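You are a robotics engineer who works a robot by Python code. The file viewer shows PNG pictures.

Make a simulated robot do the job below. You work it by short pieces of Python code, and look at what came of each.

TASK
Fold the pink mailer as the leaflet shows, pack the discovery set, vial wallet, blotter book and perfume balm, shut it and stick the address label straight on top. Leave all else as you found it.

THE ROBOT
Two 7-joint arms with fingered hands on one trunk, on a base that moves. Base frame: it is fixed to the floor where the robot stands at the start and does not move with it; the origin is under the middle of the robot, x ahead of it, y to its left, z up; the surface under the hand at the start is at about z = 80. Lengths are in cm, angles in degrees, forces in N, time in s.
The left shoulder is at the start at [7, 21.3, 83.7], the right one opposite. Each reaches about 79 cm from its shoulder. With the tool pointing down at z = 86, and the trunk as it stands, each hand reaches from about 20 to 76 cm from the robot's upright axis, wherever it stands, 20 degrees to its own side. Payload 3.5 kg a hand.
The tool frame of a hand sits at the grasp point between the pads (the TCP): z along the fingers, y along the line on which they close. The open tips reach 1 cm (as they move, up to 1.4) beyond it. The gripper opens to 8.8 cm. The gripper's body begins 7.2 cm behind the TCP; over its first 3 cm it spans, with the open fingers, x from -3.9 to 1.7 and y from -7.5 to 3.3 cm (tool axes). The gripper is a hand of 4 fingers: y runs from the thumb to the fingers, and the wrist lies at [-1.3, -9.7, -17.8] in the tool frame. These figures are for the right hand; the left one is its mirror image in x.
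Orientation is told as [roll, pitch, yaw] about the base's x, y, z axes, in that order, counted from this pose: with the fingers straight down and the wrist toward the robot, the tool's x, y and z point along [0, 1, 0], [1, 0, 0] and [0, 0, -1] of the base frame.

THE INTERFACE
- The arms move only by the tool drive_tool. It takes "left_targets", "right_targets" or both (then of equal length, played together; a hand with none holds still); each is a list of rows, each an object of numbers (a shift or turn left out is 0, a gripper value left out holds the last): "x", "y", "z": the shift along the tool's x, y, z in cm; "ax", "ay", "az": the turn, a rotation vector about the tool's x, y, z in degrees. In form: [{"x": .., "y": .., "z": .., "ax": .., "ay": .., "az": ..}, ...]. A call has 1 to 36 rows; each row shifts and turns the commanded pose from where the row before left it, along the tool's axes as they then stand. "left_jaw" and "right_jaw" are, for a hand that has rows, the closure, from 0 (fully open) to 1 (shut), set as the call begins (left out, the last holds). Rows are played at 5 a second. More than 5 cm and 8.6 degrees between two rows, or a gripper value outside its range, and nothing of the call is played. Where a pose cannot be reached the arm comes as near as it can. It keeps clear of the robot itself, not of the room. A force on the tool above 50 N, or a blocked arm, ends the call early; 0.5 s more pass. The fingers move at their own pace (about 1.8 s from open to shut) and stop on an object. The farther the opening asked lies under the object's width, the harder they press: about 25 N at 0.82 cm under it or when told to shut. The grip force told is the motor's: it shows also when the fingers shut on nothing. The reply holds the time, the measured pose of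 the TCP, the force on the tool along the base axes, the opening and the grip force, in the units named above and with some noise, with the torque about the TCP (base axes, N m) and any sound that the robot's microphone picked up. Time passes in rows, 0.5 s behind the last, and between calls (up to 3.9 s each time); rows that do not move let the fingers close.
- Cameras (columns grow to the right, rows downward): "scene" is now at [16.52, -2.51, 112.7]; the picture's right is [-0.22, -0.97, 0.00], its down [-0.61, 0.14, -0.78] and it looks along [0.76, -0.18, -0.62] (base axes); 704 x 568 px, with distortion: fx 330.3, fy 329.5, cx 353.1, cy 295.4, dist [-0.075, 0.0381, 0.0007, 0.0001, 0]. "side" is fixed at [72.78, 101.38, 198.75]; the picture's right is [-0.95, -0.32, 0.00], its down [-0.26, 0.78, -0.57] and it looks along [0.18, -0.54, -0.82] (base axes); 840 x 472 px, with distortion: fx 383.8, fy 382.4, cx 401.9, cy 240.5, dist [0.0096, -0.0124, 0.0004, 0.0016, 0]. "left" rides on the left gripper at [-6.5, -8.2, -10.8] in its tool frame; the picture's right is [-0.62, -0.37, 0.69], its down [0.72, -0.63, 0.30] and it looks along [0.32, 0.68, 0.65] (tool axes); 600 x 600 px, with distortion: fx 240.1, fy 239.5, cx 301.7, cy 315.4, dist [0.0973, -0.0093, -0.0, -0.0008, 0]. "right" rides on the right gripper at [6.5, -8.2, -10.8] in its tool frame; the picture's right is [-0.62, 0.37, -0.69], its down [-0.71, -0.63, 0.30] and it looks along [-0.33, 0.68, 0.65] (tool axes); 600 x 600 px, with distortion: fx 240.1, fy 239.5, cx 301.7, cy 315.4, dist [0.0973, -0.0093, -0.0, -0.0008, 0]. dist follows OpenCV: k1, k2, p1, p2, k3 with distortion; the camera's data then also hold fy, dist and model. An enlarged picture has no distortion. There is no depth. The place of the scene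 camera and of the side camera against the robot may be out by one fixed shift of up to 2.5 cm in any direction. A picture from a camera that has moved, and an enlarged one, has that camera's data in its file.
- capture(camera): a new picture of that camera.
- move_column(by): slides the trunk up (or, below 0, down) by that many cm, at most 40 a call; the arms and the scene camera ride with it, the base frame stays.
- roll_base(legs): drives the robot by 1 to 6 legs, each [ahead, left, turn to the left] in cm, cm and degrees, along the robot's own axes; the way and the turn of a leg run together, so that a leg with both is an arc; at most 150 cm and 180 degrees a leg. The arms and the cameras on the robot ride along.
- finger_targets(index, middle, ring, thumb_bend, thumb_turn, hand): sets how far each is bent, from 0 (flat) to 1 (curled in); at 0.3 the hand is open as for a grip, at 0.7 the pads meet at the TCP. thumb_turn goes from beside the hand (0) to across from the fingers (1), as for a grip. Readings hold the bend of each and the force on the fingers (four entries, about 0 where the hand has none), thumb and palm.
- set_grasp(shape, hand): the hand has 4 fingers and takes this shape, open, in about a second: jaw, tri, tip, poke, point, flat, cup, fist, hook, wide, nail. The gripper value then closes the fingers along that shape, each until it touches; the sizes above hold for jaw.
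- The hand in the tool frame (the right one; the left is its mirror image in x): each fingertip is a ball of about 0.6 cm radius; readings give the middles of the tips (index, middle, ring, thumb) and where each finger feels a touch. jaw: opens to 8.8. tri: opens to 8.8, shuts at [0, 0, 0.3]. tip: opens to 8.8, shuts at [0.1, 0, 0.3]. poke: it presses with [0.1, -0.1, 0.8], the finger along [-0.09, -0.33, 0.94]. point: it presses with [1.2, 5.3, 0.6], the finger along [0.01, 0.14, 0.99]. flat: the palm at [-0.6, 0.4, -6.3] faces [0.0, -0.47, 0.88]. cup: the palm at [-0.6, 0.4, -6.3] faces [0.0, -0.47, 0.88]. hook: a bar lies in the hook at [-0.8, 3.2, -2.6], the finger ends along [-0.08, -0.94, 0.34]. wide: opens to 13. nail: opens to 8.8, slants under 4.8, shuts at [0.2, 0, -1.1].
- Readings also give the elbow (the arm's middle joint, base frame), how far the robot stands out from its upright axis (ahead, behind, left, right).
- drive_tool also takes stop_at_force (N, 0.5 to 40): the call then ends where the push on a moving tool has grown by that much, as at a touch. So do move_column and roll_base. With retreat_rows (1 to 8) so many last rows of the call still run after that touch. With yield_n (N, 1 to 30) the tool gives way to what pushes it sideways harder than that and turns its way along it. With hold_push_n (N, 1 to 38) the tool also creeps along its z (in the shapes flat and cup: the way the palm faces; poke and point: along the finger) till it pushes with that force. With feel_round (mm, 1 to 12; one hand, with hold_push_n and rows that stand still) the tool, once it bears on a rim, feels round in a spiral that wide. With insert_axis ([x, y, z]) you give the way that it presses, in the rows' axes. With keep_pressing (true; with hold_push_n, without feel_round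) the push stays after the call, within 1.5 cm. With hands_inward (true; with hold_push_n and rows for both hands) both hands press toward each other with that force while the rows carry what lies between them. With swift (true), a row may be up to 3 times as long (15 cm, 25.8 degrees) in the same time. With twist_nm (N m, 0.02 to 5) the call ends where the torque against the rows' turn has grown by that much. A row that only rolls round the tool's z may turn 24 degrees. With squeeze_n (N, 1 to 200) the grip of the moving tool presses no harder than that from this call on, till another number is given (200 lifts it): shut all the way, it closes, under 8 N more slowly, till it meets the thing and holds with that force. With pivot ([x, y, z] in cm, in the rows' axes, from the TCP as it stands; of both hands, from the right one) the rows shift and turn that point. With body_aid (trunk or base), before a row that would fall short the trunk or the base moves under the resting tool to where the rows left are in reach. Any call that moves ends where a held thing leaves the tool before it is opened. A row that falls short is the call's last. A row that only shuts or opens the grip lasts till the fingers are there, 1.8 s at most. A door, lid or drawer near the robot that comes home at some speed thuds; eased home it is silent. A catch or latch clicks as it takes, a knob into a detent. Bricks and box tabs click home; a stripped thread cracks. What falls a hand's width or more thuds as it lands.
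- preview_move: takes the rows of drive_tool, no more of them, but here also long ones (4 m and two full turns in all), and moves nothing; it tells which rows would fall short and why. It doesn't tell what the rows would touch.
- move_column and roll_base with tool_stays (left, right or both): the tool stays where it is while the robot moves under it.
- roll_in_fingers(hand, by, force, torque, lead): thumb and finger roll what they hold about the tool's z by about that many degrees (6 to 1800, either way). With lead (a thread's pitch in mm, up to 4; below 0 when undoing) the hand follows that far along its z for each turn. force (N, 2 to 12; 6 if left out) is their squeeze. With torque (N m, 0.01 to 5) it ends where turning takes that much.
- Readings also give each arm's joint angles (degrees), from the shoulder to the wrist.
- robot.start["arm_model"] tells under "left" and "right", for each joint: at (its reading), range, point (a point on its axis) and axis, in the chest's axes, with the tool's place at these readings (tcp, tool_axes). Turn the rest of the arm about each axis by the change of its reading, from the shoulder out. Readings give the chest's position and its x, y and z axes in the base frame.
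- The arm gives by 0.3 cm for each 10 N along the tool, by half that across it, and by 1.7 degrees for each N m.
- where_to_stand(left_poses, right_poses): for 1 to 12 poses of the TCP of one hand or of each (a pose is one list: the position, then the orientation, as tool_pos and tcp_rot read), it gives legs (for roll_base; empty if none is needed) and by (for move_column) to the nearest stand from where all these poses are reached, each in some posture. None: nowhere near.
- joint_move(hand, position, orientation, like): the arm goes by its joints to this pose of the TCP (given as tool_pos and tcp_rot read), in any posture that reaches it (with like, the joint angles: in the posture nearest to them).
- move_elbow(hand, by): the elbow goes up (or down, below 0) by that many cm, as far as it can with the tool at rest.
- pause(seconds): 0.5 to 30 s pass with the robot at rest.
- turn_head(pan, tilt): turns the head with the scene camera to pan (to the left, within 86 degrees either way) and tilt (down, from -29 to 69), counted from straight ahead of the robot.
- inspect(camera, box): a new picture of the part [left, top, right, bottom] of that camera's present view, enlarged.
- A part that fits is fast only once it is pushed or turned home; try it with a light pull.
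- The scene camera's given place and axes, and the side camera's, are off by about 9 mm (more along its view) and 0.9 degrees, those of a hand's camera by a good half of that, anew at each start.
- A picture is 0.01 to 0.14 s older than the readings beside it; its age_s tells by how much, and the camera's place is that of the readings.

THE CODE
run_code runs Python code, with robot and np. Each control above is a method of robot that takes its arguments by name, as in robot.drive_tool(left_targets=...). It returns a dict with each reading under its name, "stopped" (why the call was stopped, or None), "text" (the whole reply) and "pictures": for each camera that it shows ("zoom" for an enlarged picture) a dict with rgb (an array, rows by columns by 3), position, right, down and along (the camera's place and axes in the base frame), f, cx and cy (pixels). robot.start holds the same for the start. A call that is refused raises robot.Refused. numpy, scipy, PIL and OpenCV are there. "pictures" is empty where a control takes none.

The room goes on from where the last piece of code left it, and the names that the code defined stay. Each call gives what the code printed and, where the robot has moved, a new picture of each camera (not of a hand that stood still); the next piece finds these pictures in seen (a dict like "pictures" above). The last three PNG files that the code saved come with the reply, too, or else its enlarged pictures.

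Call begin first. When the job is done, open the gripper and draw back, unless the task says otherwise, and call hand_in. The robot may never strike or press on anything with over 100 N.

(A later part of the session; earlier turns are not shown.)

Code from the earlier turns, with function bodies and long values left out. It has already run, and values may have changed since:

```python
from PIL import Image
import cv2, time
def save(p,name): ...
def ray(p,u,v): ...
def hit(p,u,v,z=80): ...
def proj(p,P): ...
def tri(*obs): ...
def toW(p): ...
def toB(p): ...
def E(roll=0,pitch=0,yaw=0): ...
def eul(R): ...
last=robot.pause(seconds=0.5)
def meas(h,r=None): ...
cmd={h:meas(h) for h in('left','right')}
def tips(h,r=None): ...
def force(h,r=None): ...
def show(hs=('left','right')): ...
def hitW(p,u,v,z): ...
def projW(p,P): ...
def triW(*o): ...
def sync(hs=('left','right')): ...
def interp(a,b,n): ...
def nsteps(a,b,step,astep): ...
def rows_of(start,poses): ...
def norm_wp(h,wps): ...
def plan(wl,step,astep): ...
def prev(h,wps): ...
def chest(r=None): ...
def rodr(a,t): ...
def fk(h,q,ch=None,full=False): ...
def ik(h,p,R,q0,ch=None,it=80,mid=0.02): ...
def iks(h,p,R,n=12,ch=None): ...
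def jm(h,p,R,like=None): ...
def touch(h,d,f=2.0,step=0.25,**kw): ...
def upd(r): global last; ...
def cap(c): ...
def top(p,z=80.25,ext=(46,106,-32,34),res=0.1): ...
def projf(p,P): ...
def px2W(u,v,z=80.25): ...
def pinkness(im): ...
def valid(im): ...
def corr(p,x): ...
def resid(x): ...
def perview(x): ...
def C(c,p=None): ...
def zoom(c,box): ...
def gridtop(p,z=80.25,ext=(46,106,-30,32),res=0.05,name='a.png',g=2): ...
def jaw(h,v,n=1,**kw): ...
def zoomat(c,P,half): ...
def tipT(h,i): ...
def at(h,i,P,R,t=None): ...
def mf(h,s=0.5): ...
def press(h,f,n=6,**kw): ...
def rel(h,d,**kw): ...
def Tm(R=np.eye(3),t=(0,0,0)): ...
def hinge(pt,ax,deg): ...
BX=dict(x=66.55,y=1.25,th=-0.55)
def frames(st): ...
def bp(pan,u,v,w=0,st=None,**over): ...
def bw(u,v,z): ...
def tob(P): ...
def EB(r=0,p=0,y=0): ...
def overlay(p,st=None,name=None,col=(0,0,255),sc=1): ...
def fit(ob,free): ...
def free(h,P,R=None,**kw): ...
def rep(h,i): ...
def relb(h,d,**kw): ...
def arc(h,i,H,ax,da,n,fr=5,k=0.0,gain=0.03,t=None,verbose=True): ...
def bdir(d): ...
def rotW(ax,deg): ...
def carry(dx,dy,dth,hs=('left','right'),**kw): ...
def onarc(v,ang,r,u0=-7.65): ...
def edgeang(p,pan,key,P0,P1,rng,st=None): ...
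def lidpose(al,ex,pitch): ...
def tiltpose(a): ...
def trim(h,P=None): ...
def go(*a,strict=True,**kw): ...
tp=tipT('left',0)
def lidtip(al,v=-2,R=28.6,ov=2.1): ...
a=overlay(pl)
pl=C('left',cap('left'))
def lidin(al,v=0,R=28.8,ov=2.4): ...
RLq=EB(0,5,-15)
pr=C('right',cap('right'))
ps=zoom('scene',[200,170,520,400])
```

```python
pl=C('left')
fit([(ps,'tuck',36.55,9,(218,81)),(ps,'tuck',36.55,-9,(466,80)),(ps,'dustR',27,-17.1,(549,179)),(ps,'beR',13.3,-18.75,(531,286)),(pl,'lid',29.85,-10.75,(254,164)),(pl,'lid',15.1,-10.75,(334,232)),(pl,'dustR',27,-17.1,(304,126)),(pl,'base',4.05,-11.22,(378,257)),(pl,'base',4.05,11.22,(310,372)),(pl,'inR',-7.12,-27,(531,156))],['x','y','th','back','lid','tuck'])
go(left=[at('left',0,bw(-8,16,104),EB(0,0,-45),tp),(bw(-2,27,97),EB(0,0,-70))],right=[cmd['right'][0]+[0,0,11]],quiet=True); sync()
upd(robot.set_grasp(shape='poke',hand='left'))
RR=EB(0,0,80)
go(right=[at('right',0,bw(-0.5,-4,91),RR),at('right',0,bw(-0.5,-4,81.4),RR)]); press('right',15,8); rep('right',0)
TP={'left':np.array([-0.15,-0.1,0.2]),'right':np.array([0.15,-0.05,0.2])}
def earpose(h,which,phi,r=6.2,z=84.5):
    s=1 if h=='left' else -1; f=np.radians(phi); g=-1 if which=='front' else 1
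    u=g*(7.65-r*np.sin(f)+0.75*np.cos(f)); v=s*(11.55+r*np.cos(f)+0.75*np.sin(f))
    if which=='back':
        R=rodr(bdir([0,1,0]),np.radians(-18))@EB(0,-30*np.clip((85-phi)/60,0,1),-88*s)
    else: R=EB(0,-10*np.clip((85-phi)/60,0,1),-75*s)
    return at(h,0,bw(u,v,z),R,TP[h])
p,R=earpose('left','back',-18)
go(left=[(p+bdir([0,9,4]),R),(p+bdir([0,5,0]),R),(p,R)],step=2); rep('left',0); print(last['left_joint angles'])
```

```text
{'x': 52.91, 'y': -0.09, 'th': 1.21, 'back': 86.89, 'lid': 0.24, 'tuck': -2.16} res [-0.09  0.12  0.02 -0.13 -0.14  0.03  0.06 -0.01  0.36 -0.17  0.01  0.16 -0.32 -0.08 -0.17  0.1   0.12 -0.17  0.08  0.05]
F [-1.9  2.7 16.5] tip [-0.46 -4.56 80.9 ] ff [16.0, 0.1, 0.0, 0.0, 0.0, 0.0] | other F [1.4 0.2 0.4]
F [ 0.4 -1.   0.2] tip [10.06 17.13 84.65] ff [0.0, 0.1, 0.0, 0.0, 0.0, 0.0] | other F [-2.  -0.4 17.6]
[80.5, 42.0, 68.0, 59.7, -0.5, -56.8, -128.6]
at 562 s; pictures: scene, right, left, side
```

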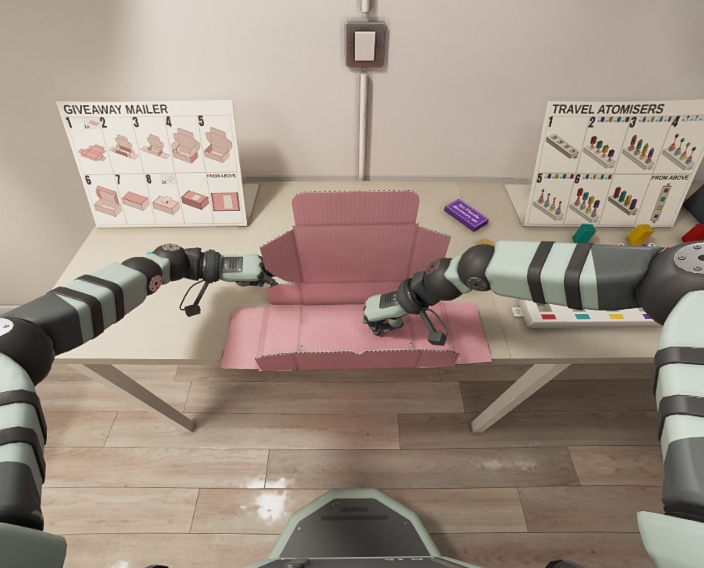

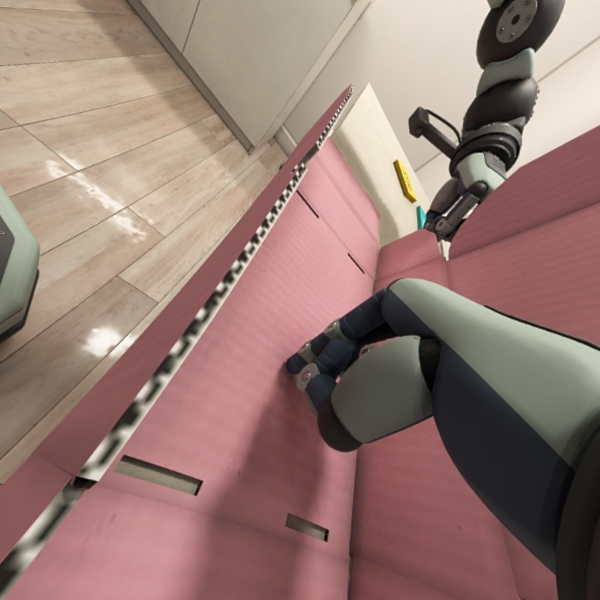

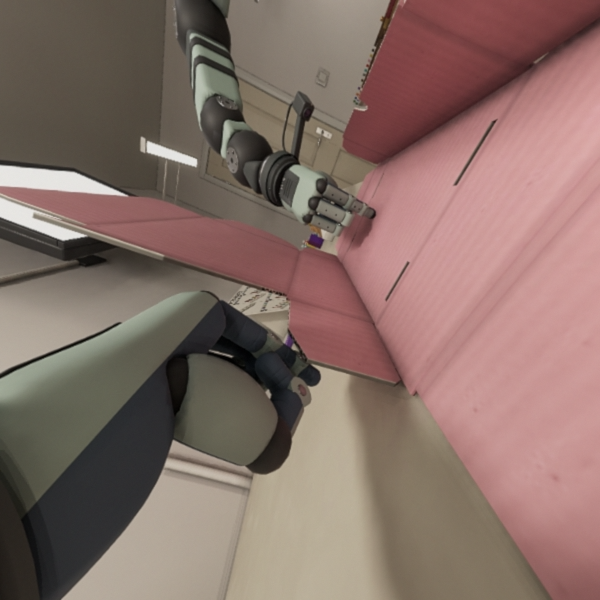

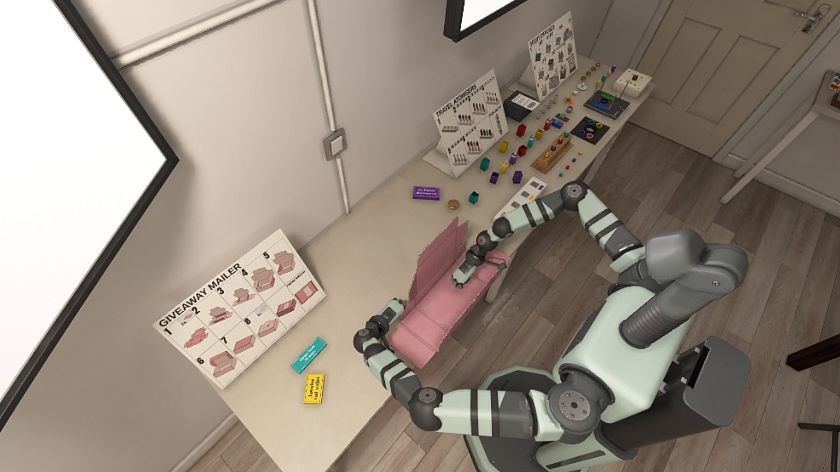

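```python
for seg in((-10,0,10,20),(30,40,50),(60,70)):
    go(left=[earpose('left','back',a) for a in seg],step=1,astep=5,hold=1); rep('left',0)
save(zoom('scene',[210,170,450,390]),'a.png')
```

```text
F [ 4.1 -0.8  1.1] tip [ 6.09 17.59 84.43] ff [3.3, 0.1, 0.0, 0.0, 0.1, 0.1] | other F [-2.9  0.5 15.1]
  off left [-0.25  0.31  0.11] 0.6
F [3.4 2.9 1.4] tip [ 3.16 16.52 84.57] ff [4.7, 0.1, 0.1, 0.0, 0.0, 0.0] | other F [-3.7 -3.1 17.5]
  off left [0.07 0.32 0.25] 0.7
F [4.5 9.1 3. ] tip [ 2.13 14.75 84.71] ff [9.6, 0.0, 0.0, 0.0, 0.0, 0.1] | other F [-5.5 -7.9 19.7]
at 567 s; pictures: scene, right, left, side, a.png
```

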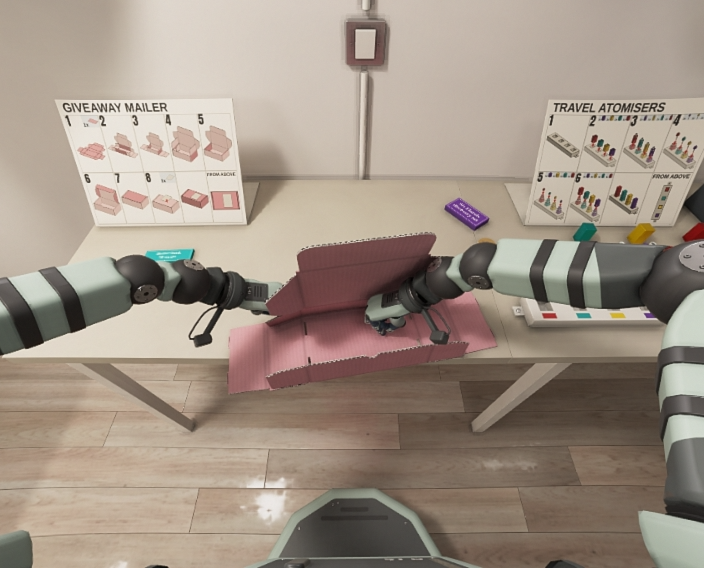

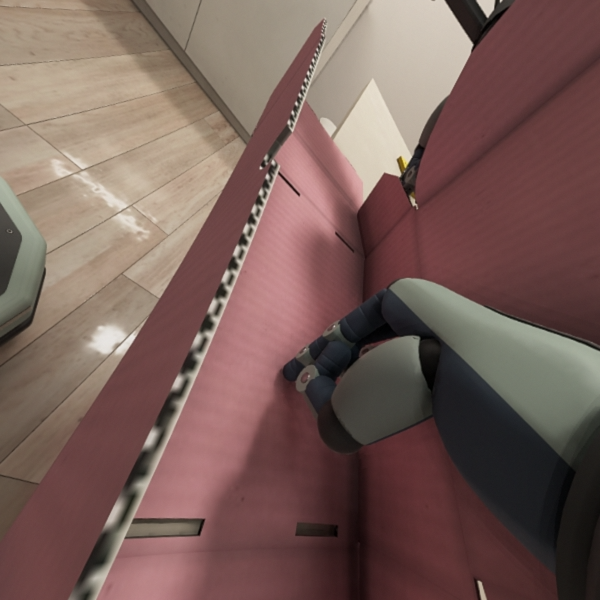

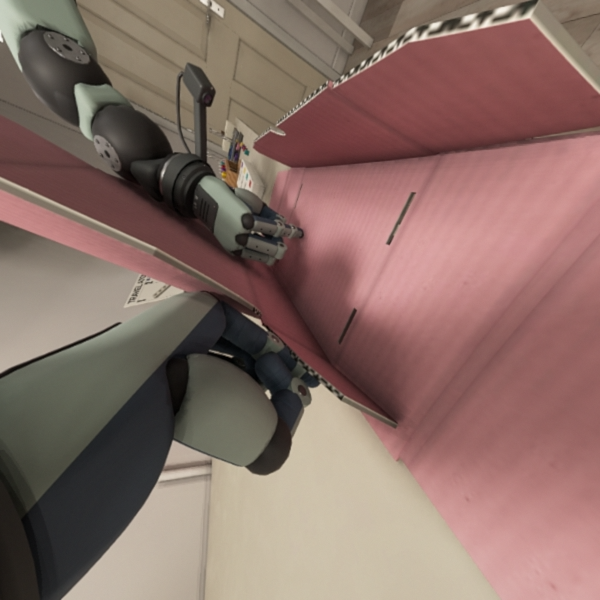

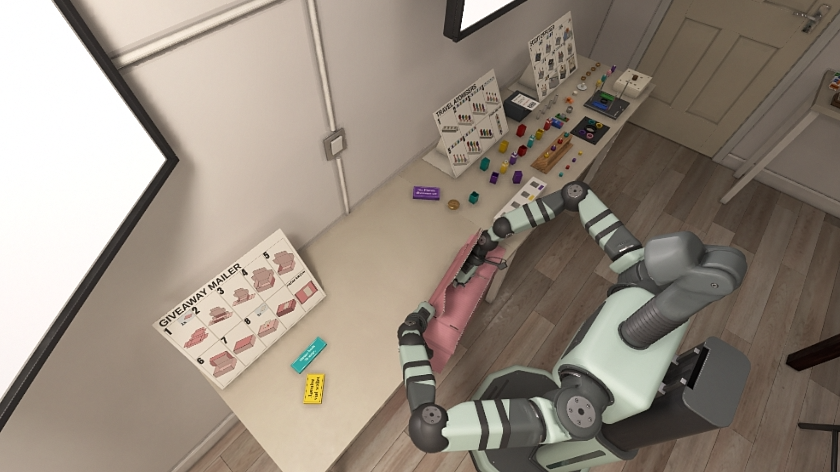

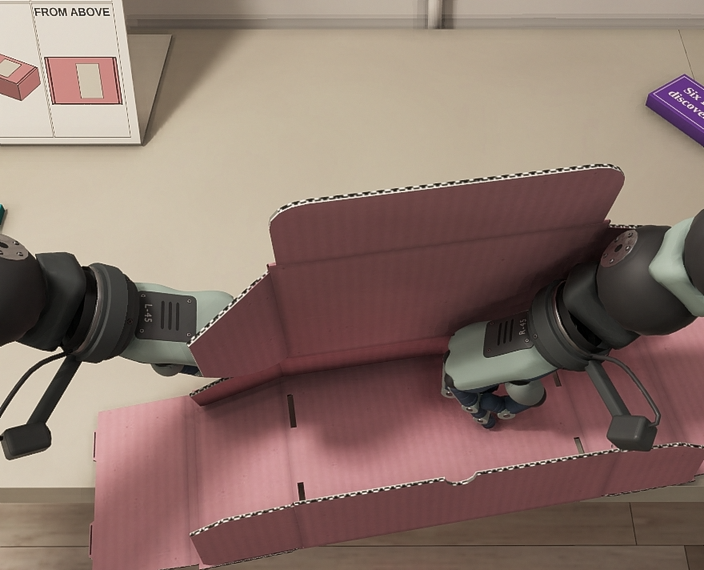

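```python
p,R=cmd['left']
go(left=[(p+bdir([1.5,1.5,0]),R),(p+bdir([2.5,9,0.5]),R),(p+bdir([2.5,14,6]),R),(bw(-4,31,96),EB(0,0,-70))],step=1.2); rep('left',0); rep('right',0)
BX.update(th=12,x=52.0,y=-0.7,back=105,beL=15)
pl=C('left',cap('left')); pr=C('right',cap('right')); ps=zoom('scene',[200,190,520,420]); 
Image.fromarray(np.hstack([overlay(pl),overlay(pr)])).save('a.png'); overlay(ps,name='b.png')
```

```text
F [-1.   0.5 -0.2] tip [-4.25 30.71 95.81] ff [0.0, 0.0, 0.0, 0.0, 0.1, 0.1] | other F [ 1.7  3.7 11.3]
F [ 1.7  3.7 11.3] tip [-0.34 -4.77 80.98] ff [11.8, 0.1, 0.0, 0.0, 0.1, 0.0] | other F [-1.   0.5 -0.2]
at 574 s; pictures: scene, right, left, side, a.png, b.png
```

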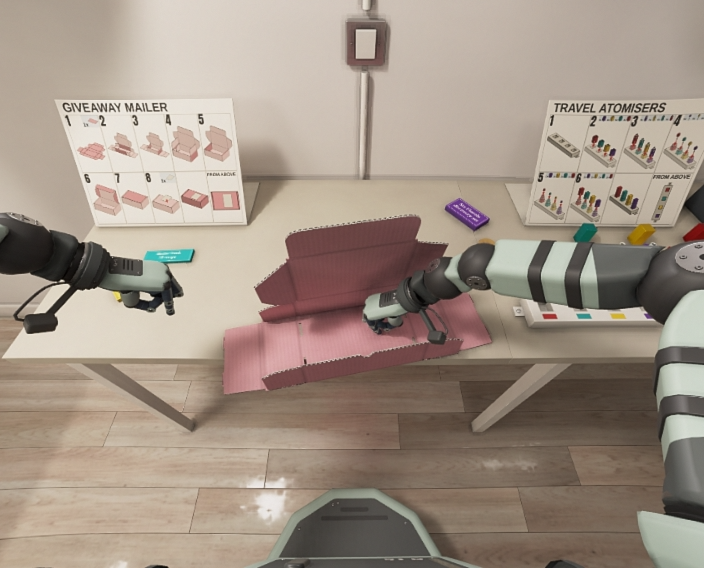

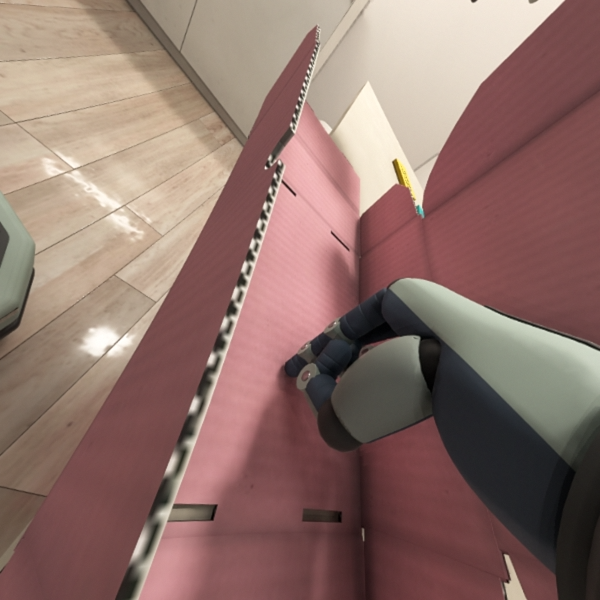

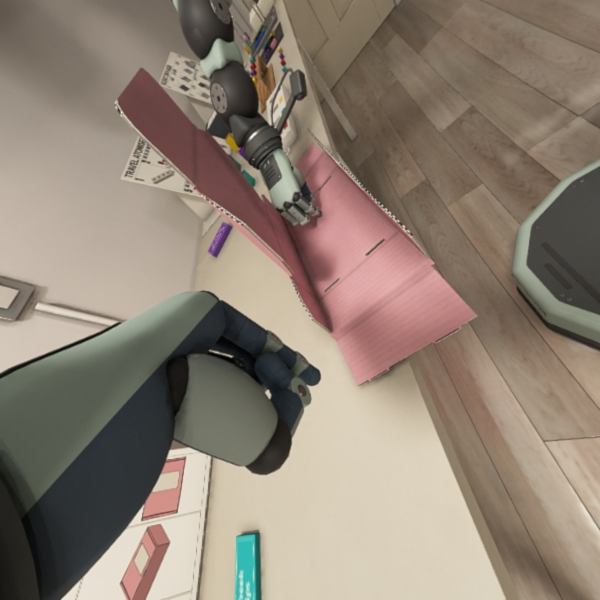

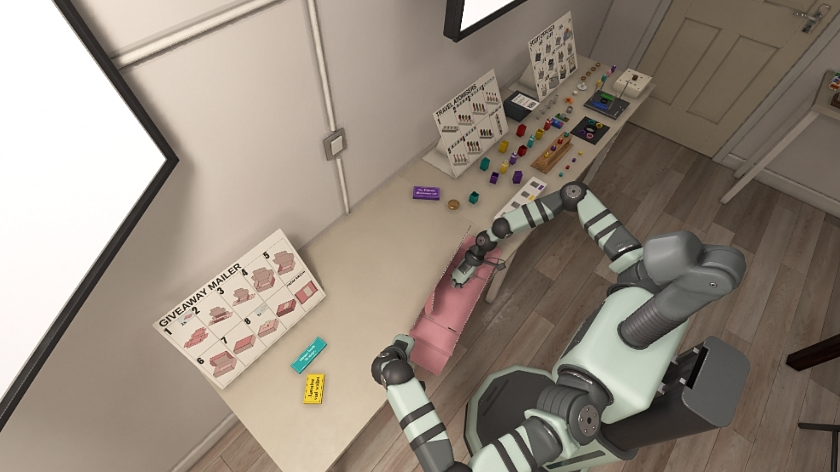

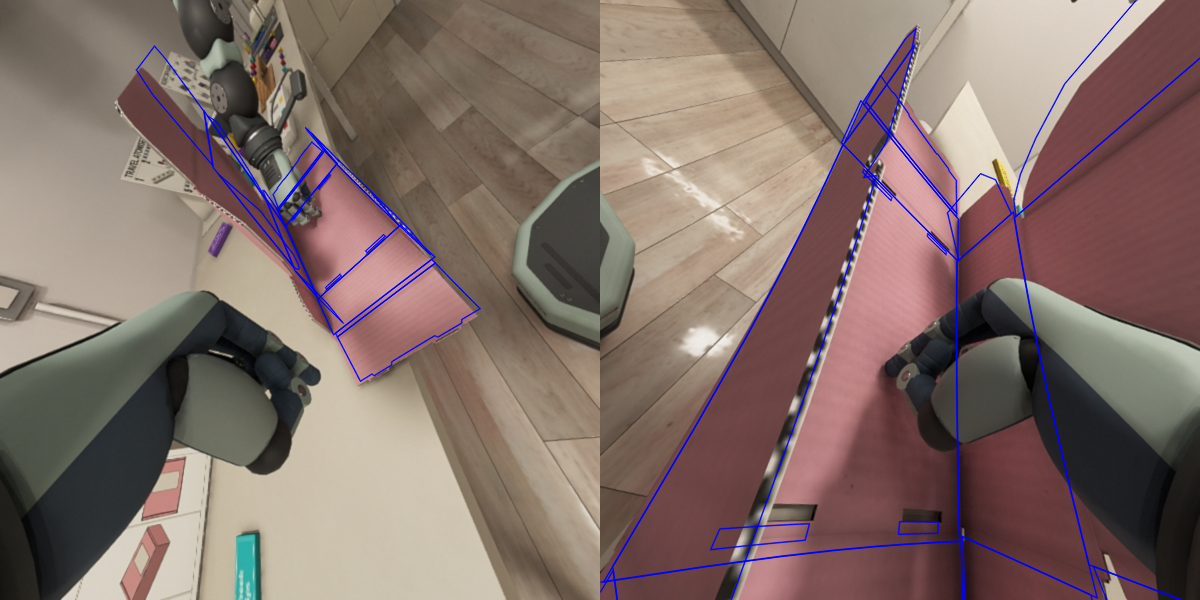

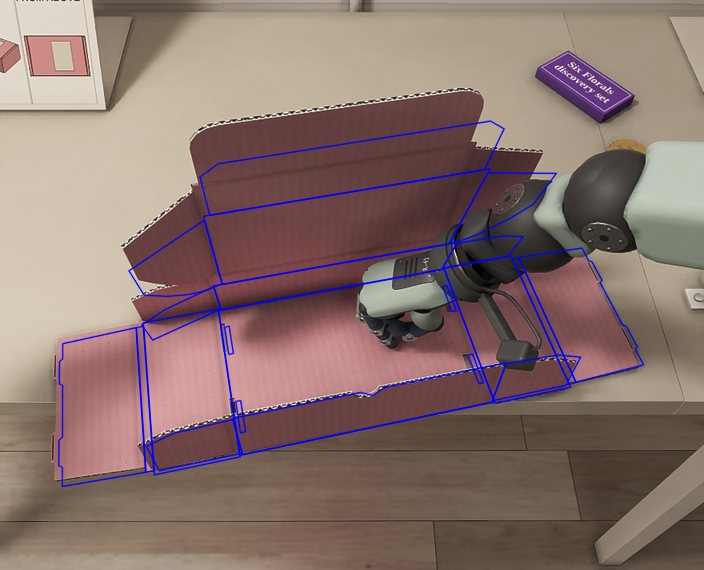

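```python
fit([(ps,'inL',-7.12,27,(56,478)),(ps,'inL',7.12,27,(58,338)),(ps,'inR',-7.12,-27,(641,363)),(ps,'base',4.05,11.22,(226,338)),(pr,'base',4.05,-11.22,(322,516)),(pr,'base',4.05,11.22,(340,240)),(pl,'base',-4.05,11.22,(375,248)),(pl,'inL',-7.12,27,(477,316)),(pl,'inL',7.12,27,(361,386))],['x','y','th'])
press('right',5,6)
piv=tips('right')[0].copy(); piv[2]=80
RLs=EB(0,0,-70)
p,R=at('left',0,bw(-9.3,24,80.25),RLs,TP['left'])
go(left=[(p+[0,2,8],R),(p,R)],step=2.5); rep('left',0)
p,R=at('left',0,bw(-7.9,24,80.25),RLs,TP['left'])
dth=0.5-BX['th']
wp=[(p,R)]+[(piv+rotW([0,0,1],dth*k/6)@(p-piv)+[0,0,0.42*min(1,k/4)],R) for k in range(1,7)]
print([tob(w[0]) for w in wp][-1],wp[-1][0])
go(left=wp,step=0.4); rep('left',0)
c=np.array([BX['x'],BX['y'],80]); c=piv+rotW([0,0,1],dth)@(c-piv); BX.update(x=c[0],y=c[1],th=0.5,back=99,beL=2)
go(left=[cmd['left'][0]+[-1.5,1,0],(bw(-6,31,94),EB(0,0,-70))])
ps=zoom('scene',[200,190,520,420]); overlay(ps,name='b.png')
```

```text
{'x': 52.2, 'y': -0.2, 'th': 11.52} res [-0.02  0.33  0.02  0.14 -0.32  0.19 -0.22 -0.1   0.02  0.03 -0.1   0.4  -0.16 -0.12  0.11 -0.06 -0.4  -0.02]
F [-0.4  0.3 -0.3] tip [-9.3  23.68 80.13] ff [0.1, 0.0, 0.1, 0.0, 0.1, 0.1] | other F [-0.2 -0.6  6. ]
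[-2.03 24.72 80.87] [45.27 23.62 80.87]
F [-1.  -0.6  1.1] tip [-2.19 24.46 80.58] ff [1.1, 0.0, 0.0, 0.1, 0.1, 0.0] | other F [0.9 0.4 5. ]
at 585 s; pictures: scene, left, side, b.png
```

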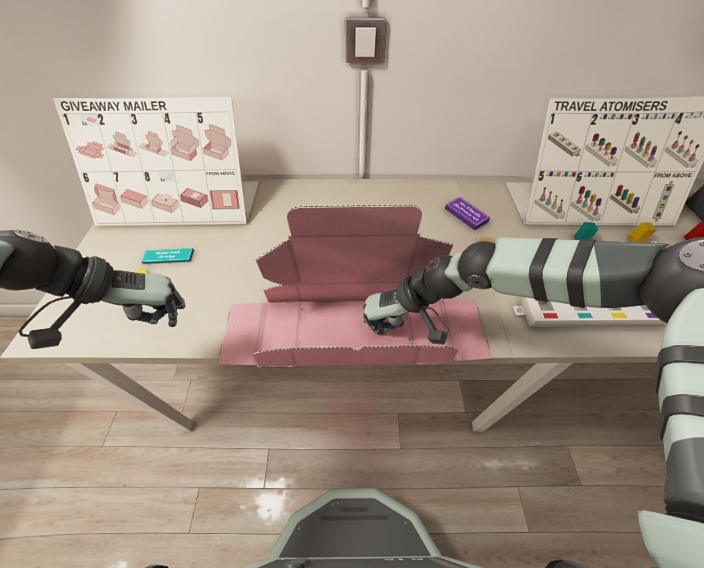

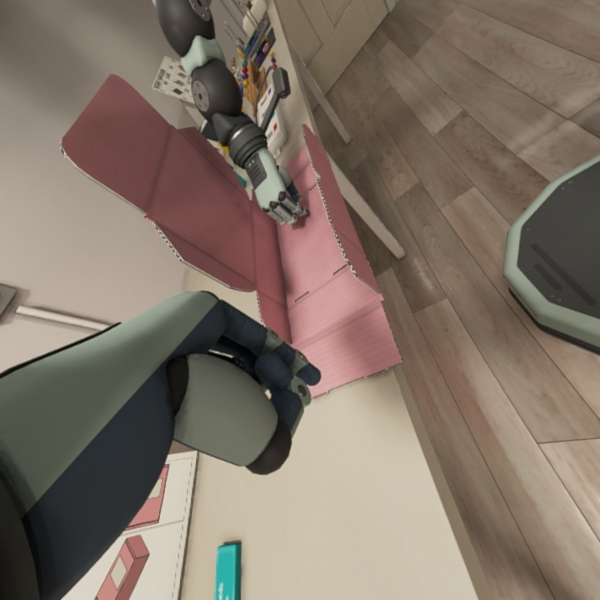

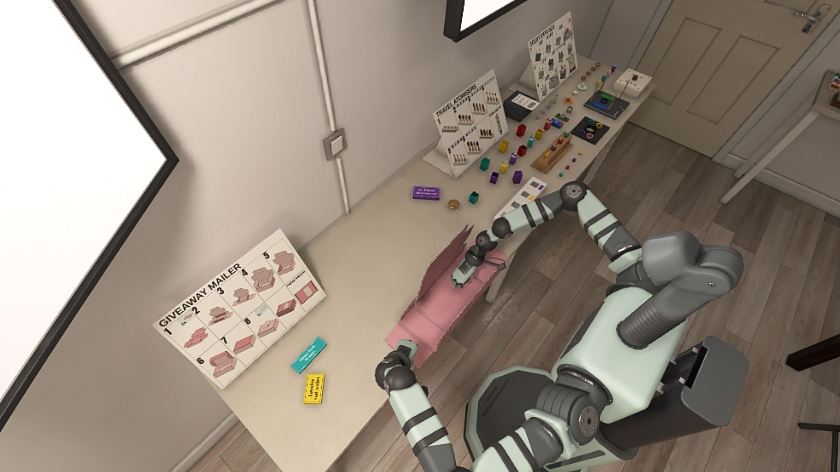

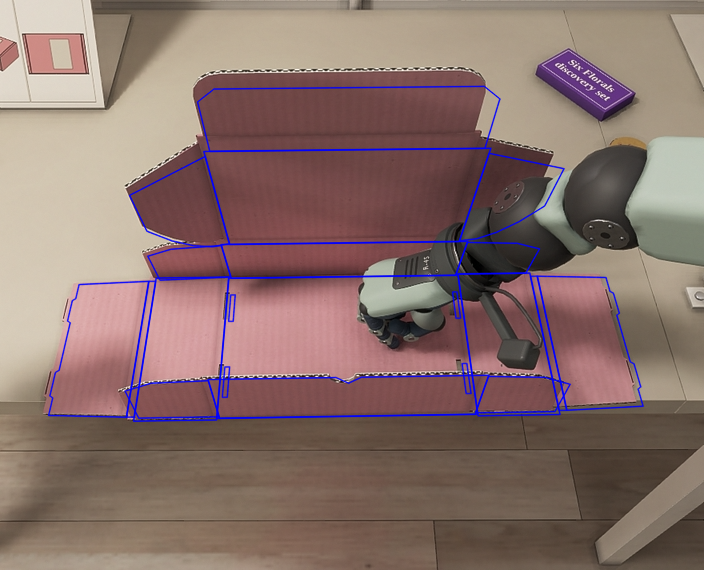

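```python
pl=C('left')
fit([(ps,'inL',-7.12,27,(45,413)),(ps,'inL',7.12,27,(74,283)),(ps,'inR',-7.12,-27,(637,403)),(ps,'inR',7.12,-27,(602,275)),(ps,'base',4.05,11.22,(226,306)),(pl,'base',4.05,11.22,(302,296)),(pl,'inL',-7.12,27,(402,362)),(ps,'tuck',36.55,9,(208,71)),(ps,'tuck',36.55,-9,(470,69)),(ps,'beL',13.3,18.75,(142,253))],['x','y','th','back','lid'])
go(right=[cmd['right'][0]+[0,0,2.5]],quiet=True); sync('right')
go(right=[at('right',0,bw(3.2,-3,83),EB(0,0,85)),at('right',0,bw(3.2,-3,81.4),EB(0,0,85))],step=1); press('right',18,8); rep('right',0)
def earpose(h,which,phi,r=6.3):
    s=1 if h=='left' else -1; f=np.radians(phi); g=-1 if which=='front' else 1
    u=g*(7.65-r*np.sin(f)+0.75*np.cos(f)); v=s*(11.55+r*np.cos(f)+0.75*np.sin(f))
    z=np.interp(phi,[40,85],[81.5,84.4])
    if which=='back':
        R=rodr(bdir([0,1,0]),np.radians(np.interp(phi,[20,105],[10,-16])))@EB(0,np.interp(phi,[25,90],[-30,0]),-88*s)
    else: R=rodr(bdir([0,1,0]),np.radians(np.interp(phi,[20,80],[-14,0])))@EB(0,np.interp(phi,[25,90],[-28,0]),-88*s)
    return at(h,0,bw(u,v,z),R,TP[h])
p,R=earpose('left','back',-16)
go(left=[(p+bdir([0,10,6]),R),(p+bdir([0,5,0.5]),R),(p,R)],step=2); rep('left',0); print(last['left_joint angles'])
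for seg in((-8,0,8,16),(24,32,40),(48,56,64)):
    r=go(left=[earpose('left','back',a) for a in seg],step=1,astep=5,hold=1,stop_at_force=3.5); rep('left',0)
    if r['stopped']: break
save(zoom('scene',[210,170,450,390]),'a.png')
```

```text
{'x': 53.41, 'y': 0.17, 'th': 0.63, 'back': 97.69, 'lid': -1.67} res [-0.12  0.05  0.04 -0.01  0.02  0.   -0.17 -0.01  0.11 -0.    0.02  0.17  0.09  0.12  0.02  0.01  0.31 -0.06  0.09  0.01]
F [-3.   3.3 19.1] tip [ 3.39 -3.06 81.  ] ff [18.5, 0.0, 0.0, 0.0, 0.0, 0.0] | other F [-0.  -0.8 -0.1]
>> left hand out of reach, approached as far as the arm can: row 9 (row 9: the arm is stretched; short by 2.0 cm and 4.0 degrees)
Traceback (most recent call last):
  File "code65", line 15, in <module>
    go(left=[(p+bdir([0,10,6]),R),(p+bdir([0,5,0.5]),R),(p,R)],step=2); rep('left',0); print(last['left_joint angles'])
    ~~^^^^^^^^^^^^^^^^^^^^^^^^^^^^^^^^^^^^^^^^^^^^^^^^^^^^^^^^^^^^^^^^
  File "code49", line 5, in go
    if strict and ('out of reach' in r['text'] or (r['stopped'] and 'stop_at_force' not in kw)): raise RuntimeError('move fell short')
                                                                                                 ^^^^^^^^^^^^^^^^^^^^^^^^^^^^^^^^^^^^^
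RuntimeError: move fell short
at 592 s; pictures: scene, right, left, side
```

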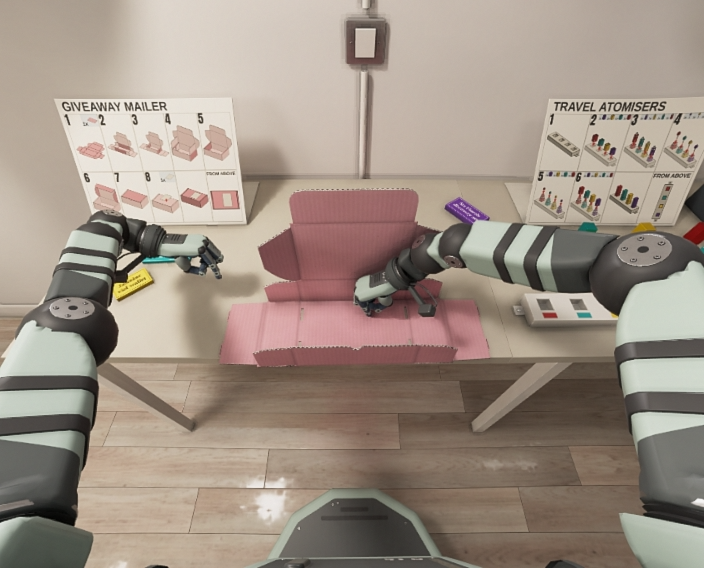

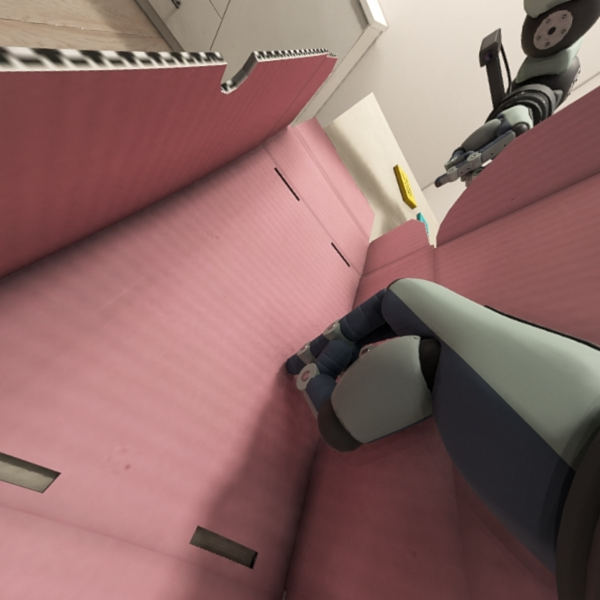

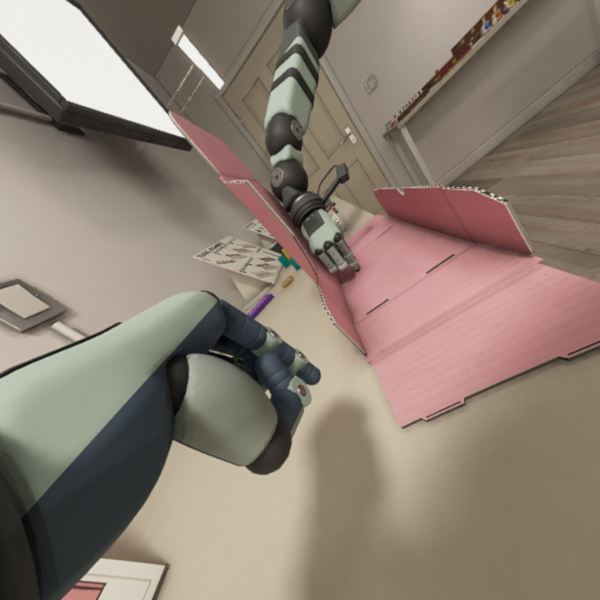

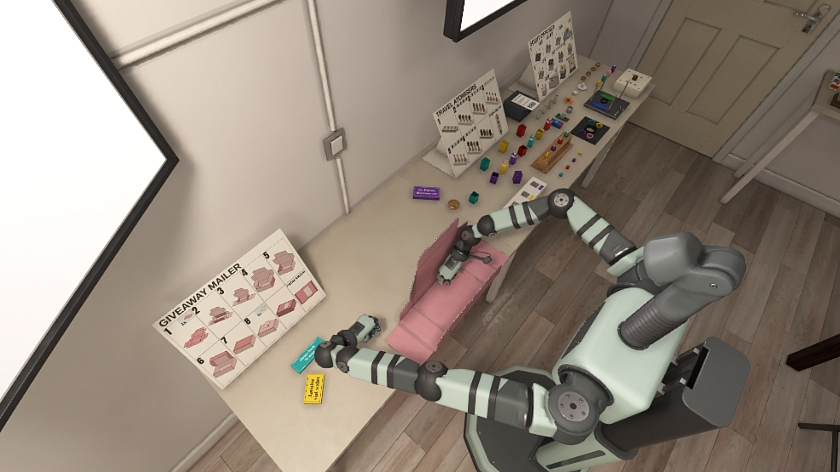

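```python
relb('left',[-5,0,3])
upd(robot.roll_base(legs=[[8,0,0]],tool_stays='right')); sync('left'); rep('right',0)
p,R=earpose('left','back',-16)
go(left=[(p+bdir([0,9,5]),R),(p+bdir([0,5,0.5]),R),(p,R)],step=2); rep('left',0); print(last['left_joint angles'])
for seg in((-8,0,8,16),(24,32,40),(48,56,64)):
    r=go(left=[earpose('left','back',a) for a in seg],step=1,astep=5,hold=1,stop_at_force=3.5); rep('left',0)
    if r['stopped']: break
save(zoom('scene',[190,190,450,430]),'a.png')
```

```text
F [-1.4 -3.4 20.5] tip [ 3.5  -2.96 80.81] ff [20.4, 0.0, 0.1, 0.1, 0.0, 0.0] | other F [ 0.1 -0.9 -0.2]
F [-0.4  0.7  0.2] tip [10.03 17.28 81.6 ] ff [0.1, 0.0, 0.0, 0.0, 0.1, 0.1] | other F [-2.4 -3.4 20.5]
[78.4, 42.7, 71.0, 60.8, 18.9, -64.5, -121.1]
F [-0.4 -0.9  0.4] tip [ 6.69 17.53 81.53] ff [0.8, 0.1, 0.0, 0.0, 0.0, 0.0] | other F [-2.3 -2.8 20.7]
F [1.1 0.2 0.4] tip [ 4.12 16.98 81.57] ff [0.1, 0.0, 0.0, 0.0, 0.0, 0.0] | other F [-1.7 -2.  21.4]
F [1.1 0.2 0.6] tip [ 2.25 14.88 83.12] ff [0.0, 1.1, 0.0, 0.1, 0.1, 0.0] | other F [-1.3 -3.1 21. ]
at 604 s; pictures: scene, left, side, a.png
```

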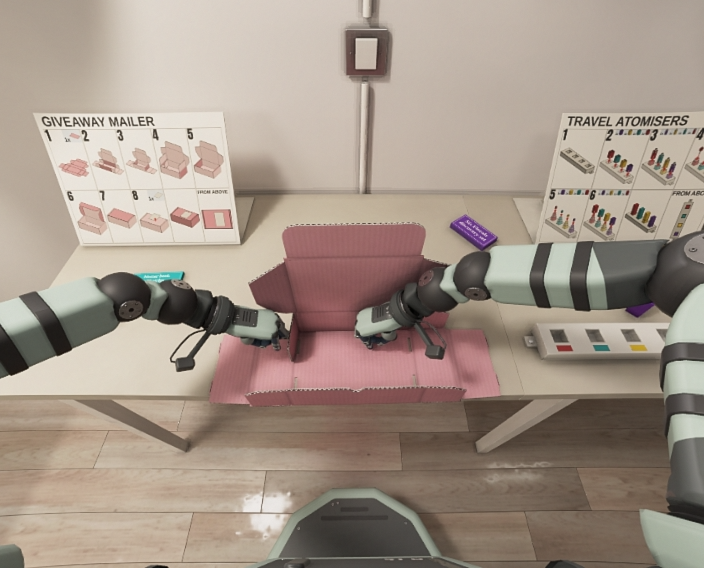

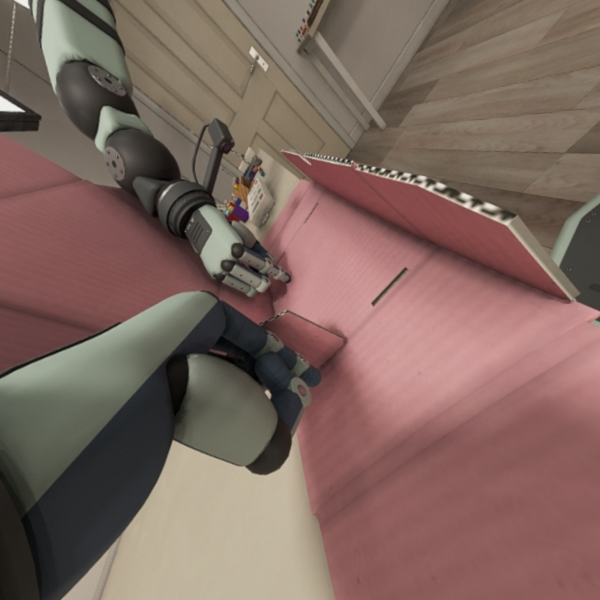

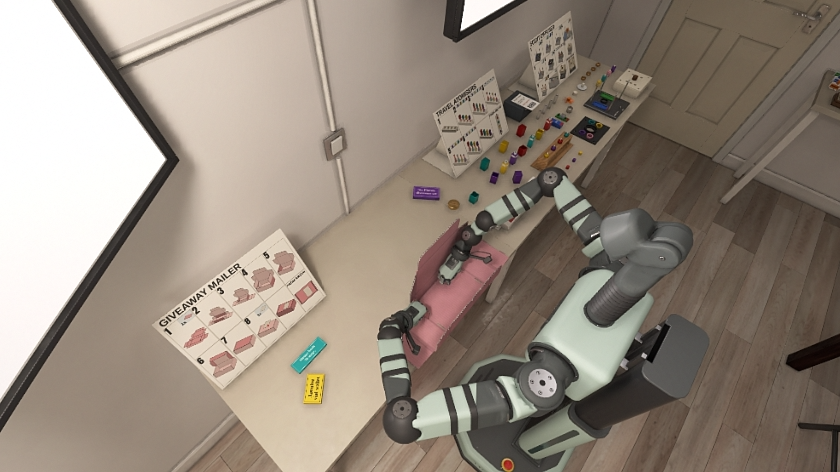

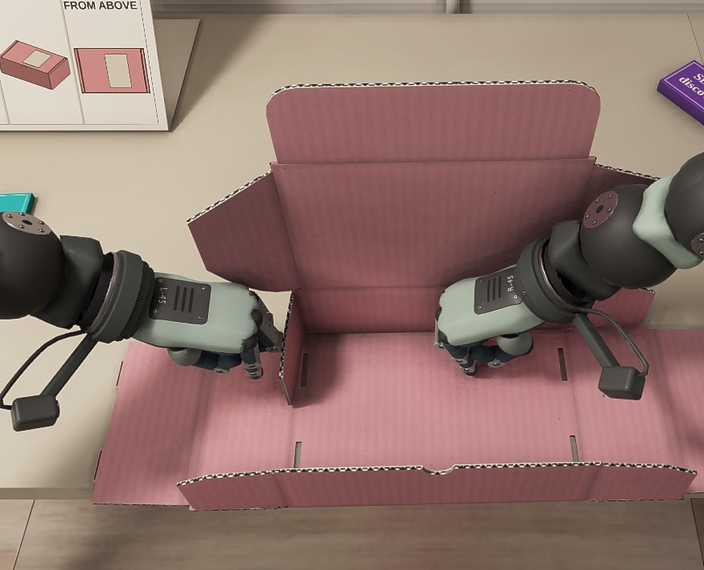

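```python
ims=[]
for seg in((72,80,88),(96,104),(112,120)):
    r=go(left=[earpose('left','back',a) for a in seg],step=1,astep=5,hold=1,stop_at_force=3.5); rep('left',0)
    ims.append(zoom('scene',[250,280,370,400])['rgb'])
    if r['stopped']: break
Image.fromarray(np.hstack(ims)).save('a.png')
```

```text
F [ 0.2  0.9 -0.2] tip [ 1.25 12.28 84.44] ff [0.5, 0.0, 0.1, 0.1, 0.0, 0.0] | other F [-0.9 -2.6 20.7]
F [-0.2  0.6 -0.1] tip [ 1.23 10.3  84.39] ff [0.8, 0.0, 0.0, 0.0, 0.0, 0.1] | other F [-1.4 -2.2 19.6]
F [-1.   1.   0.5] tip [ 1.6   8.73 84.27] ff [0.9, 0.0, 0.1, 0.0, 0.0, 0.1] | other F [-1.  -3.1 20.8]
at 609 s; pictures: scene, left, side
```

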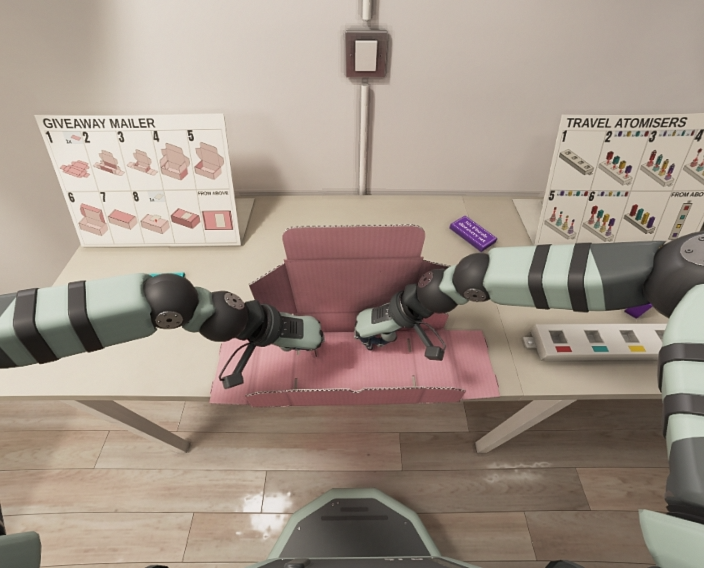

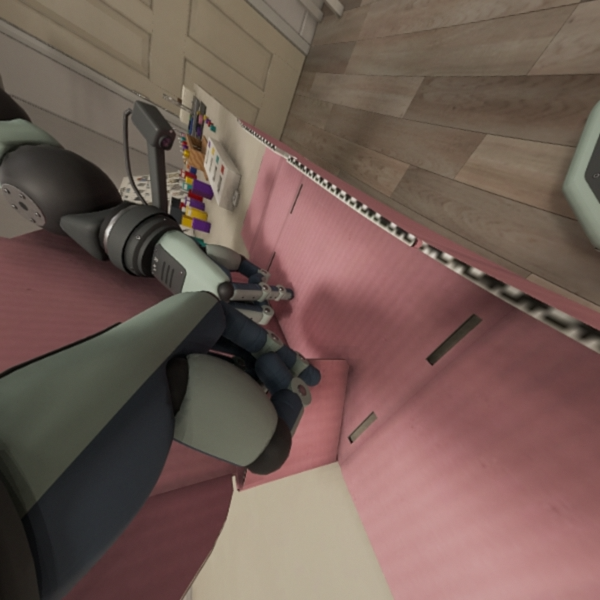

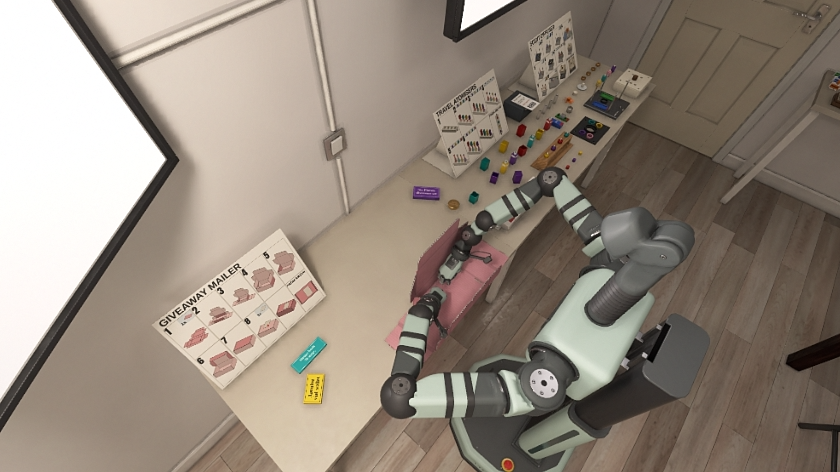

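```python
pl=C('left'); BX.update(beL=120,back=91,lid=0)
fit([(pl,'base',-4.05,11.22,(454,339)),(pl,'base',4.05,11.22,(362,427)),(pl,'base',-4.05,-11.22,(296,199)),(pl,'beL',7.95,18.75,(347,360)),(pl,'back',15,11.55,(239,490))],['x','y','th','beL','back'])
r=go(left=[earpose('left','back',a) for a in (127,134)],step=1,astep=5,hold=2,stop_at_force=3.5); rep('left',0)
pk=C('left',cap('left'))
go(left=[earpose('left','back',a) for a in (125,115,105,95,85,75)],step=1.2)
relb('left',[-1,4,4])
pl=C('left',cap('left'))
Image.fromarray(np.hstack([overlay(pk,{**BX,'beL':135}),overlay(pl,{**BX,'beL':90})])).save('a.png')
```

```text
{'x': 53.38, 'y': 0.16, 'th': 1.09, 'beL': 124.35, 'back': 87.58} res [-0.08  0.05  0.11 -0.06  0.13  0.08  0.02 -0.06 -0.05 -0.  ]
F [-1.5  0.6  0.9] tip [ 2.47  7.56 84.25] ff [0.9, 0.0, 0.0, 0.0, 0.0, 0.0] | other F [-1.5 -2.4 19.9]
  off left [-0.13 -0.09  0.38] 0.7
at 613 s; pictures: scene, left, side, a.png
```

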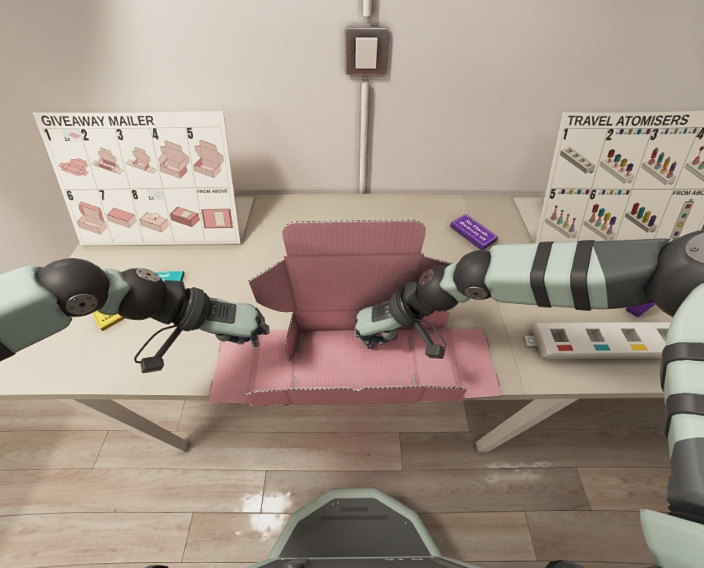

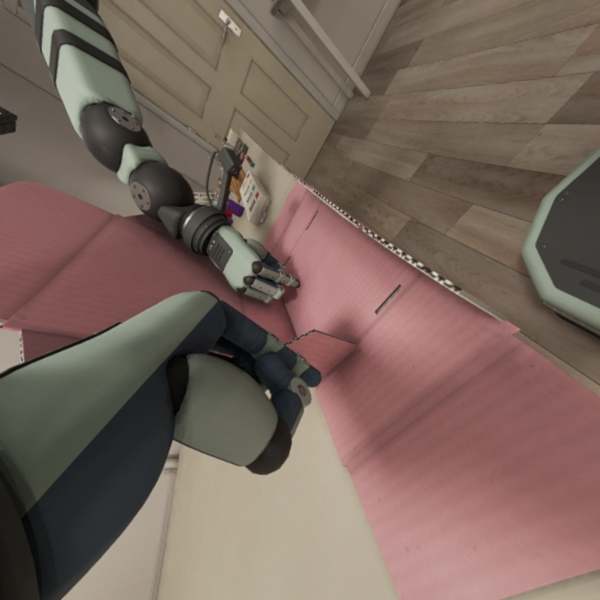

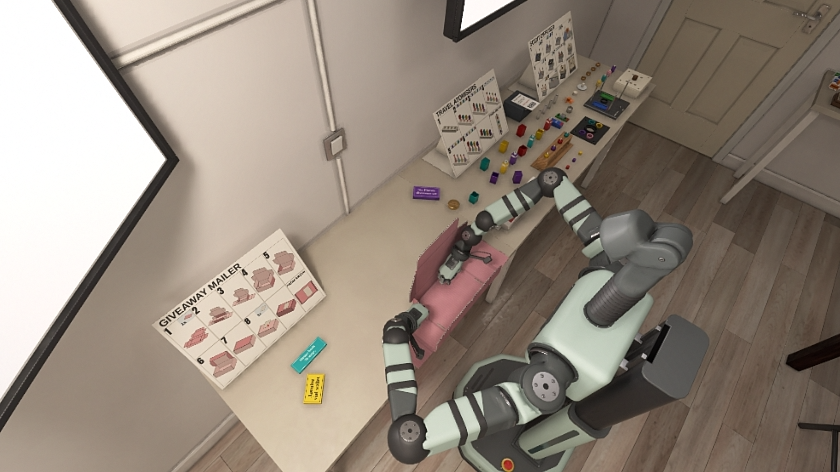

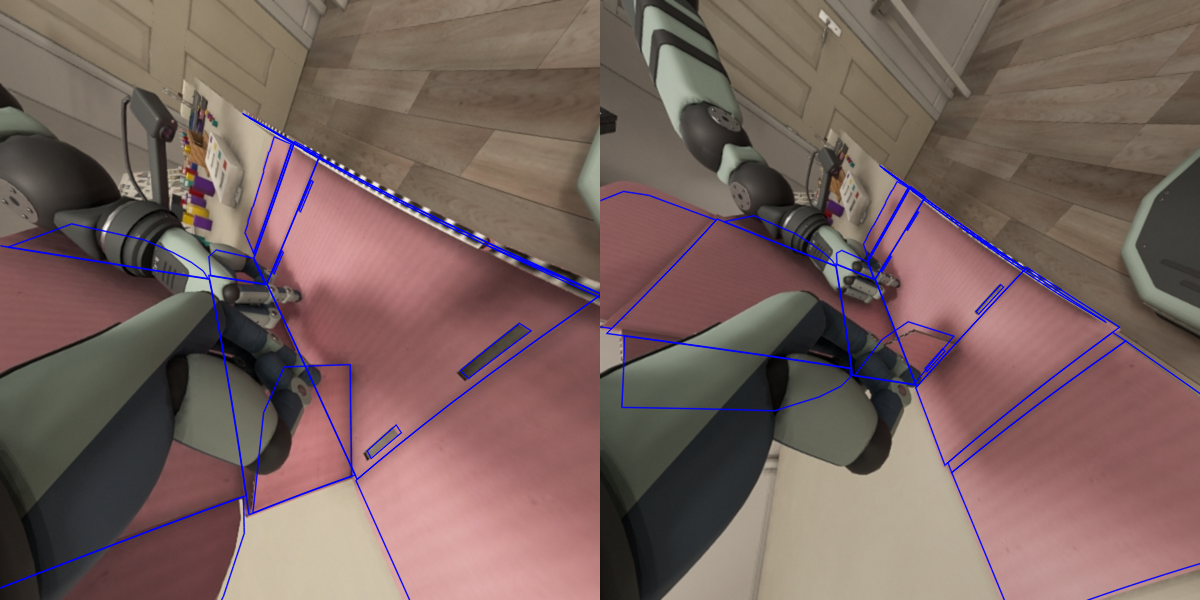

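```python
sync('left')
go(left=[earpose('left','back',75)])
go(left=[earpose('left','back',a) for a in (85,95,105,115,125)],step=1.3)
for a in(133,138,142):
    r=go(left=[earpose('left','back',a)],step=0.5,hold=2,stop_at_force=2.5); rep('left',0)
    if r['stopped']: break
go(left=[earpose('left','back',a) for a in (125,115,105,95,85,75)],step=1.2)
relb('left',[-1,6,2],quiet=True); sync('left')
p,R=earpose('left','front',-16)
go(left=[(bw(-3,26,87),R),(p+bdir([0,7,3]),R),(p+bdir([0,4,0.3]),R),(p,R)],step=2); rep('left',0); print(last['left_joint angles'])
for seg in((-8,0,8,16),(24,32,40),(48,56,64)):
    r=go(left=[earpose('left','front',a) for a in seg],step=1,astep=5,hold=1,stop_at_force=3.5); rep('left',0)
    if r['stopped']: break
save(zoom('scene',[210,280,400,430]),'a.png')
```

```text
F [-0.4  0.2 -0.1] tip [ 2.31  7.84 84.23] ff [0.6, 0.0, 0.0, 0.0, 0.0, 0.0] | other F [-0.2 -2.4 20.2]
F [-0.8  0.  -0.9] tip [ 2.76  7.44 84.15] ff [0.7, 0.1, 0.1, 0.0, 0.1, 0.0] | other F [-1.3 -2.5 19.7]
F [-1.1  1.2 -0.2] tip [ 2.98  7.18 84.25] ff [1.6, 0.0, 0.1, 0.1, 0.0, 0.0] | other F [-1.7 -2.7 20.4]
  off left [-0.39  0.02  0.32] 0.7
F [-0.3 -0.4  0.5] tip [-10.33  16.87  81.66] ff [0.0, 0.0, 0.0, 0.0, 0.0, 0.1] | other F [-1.2 -2.9 20.3]
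[87.6, 83.5, 51.4, 125.5, 9.4, -27.0, -149.5]
STOPPED: stopped in row 5 (left hand): the force on the tool changed by as much as was asked; the c
F [-0.7  1.7  0.4] tip [-7.35 17.52 81.69] ff [0.0, 0.0, 2.3, 0.1, 0.1, 0.0] | other F [ 0.6 -3.  19.5]
at 627 s; pictures: scene, left, side, a.png
```

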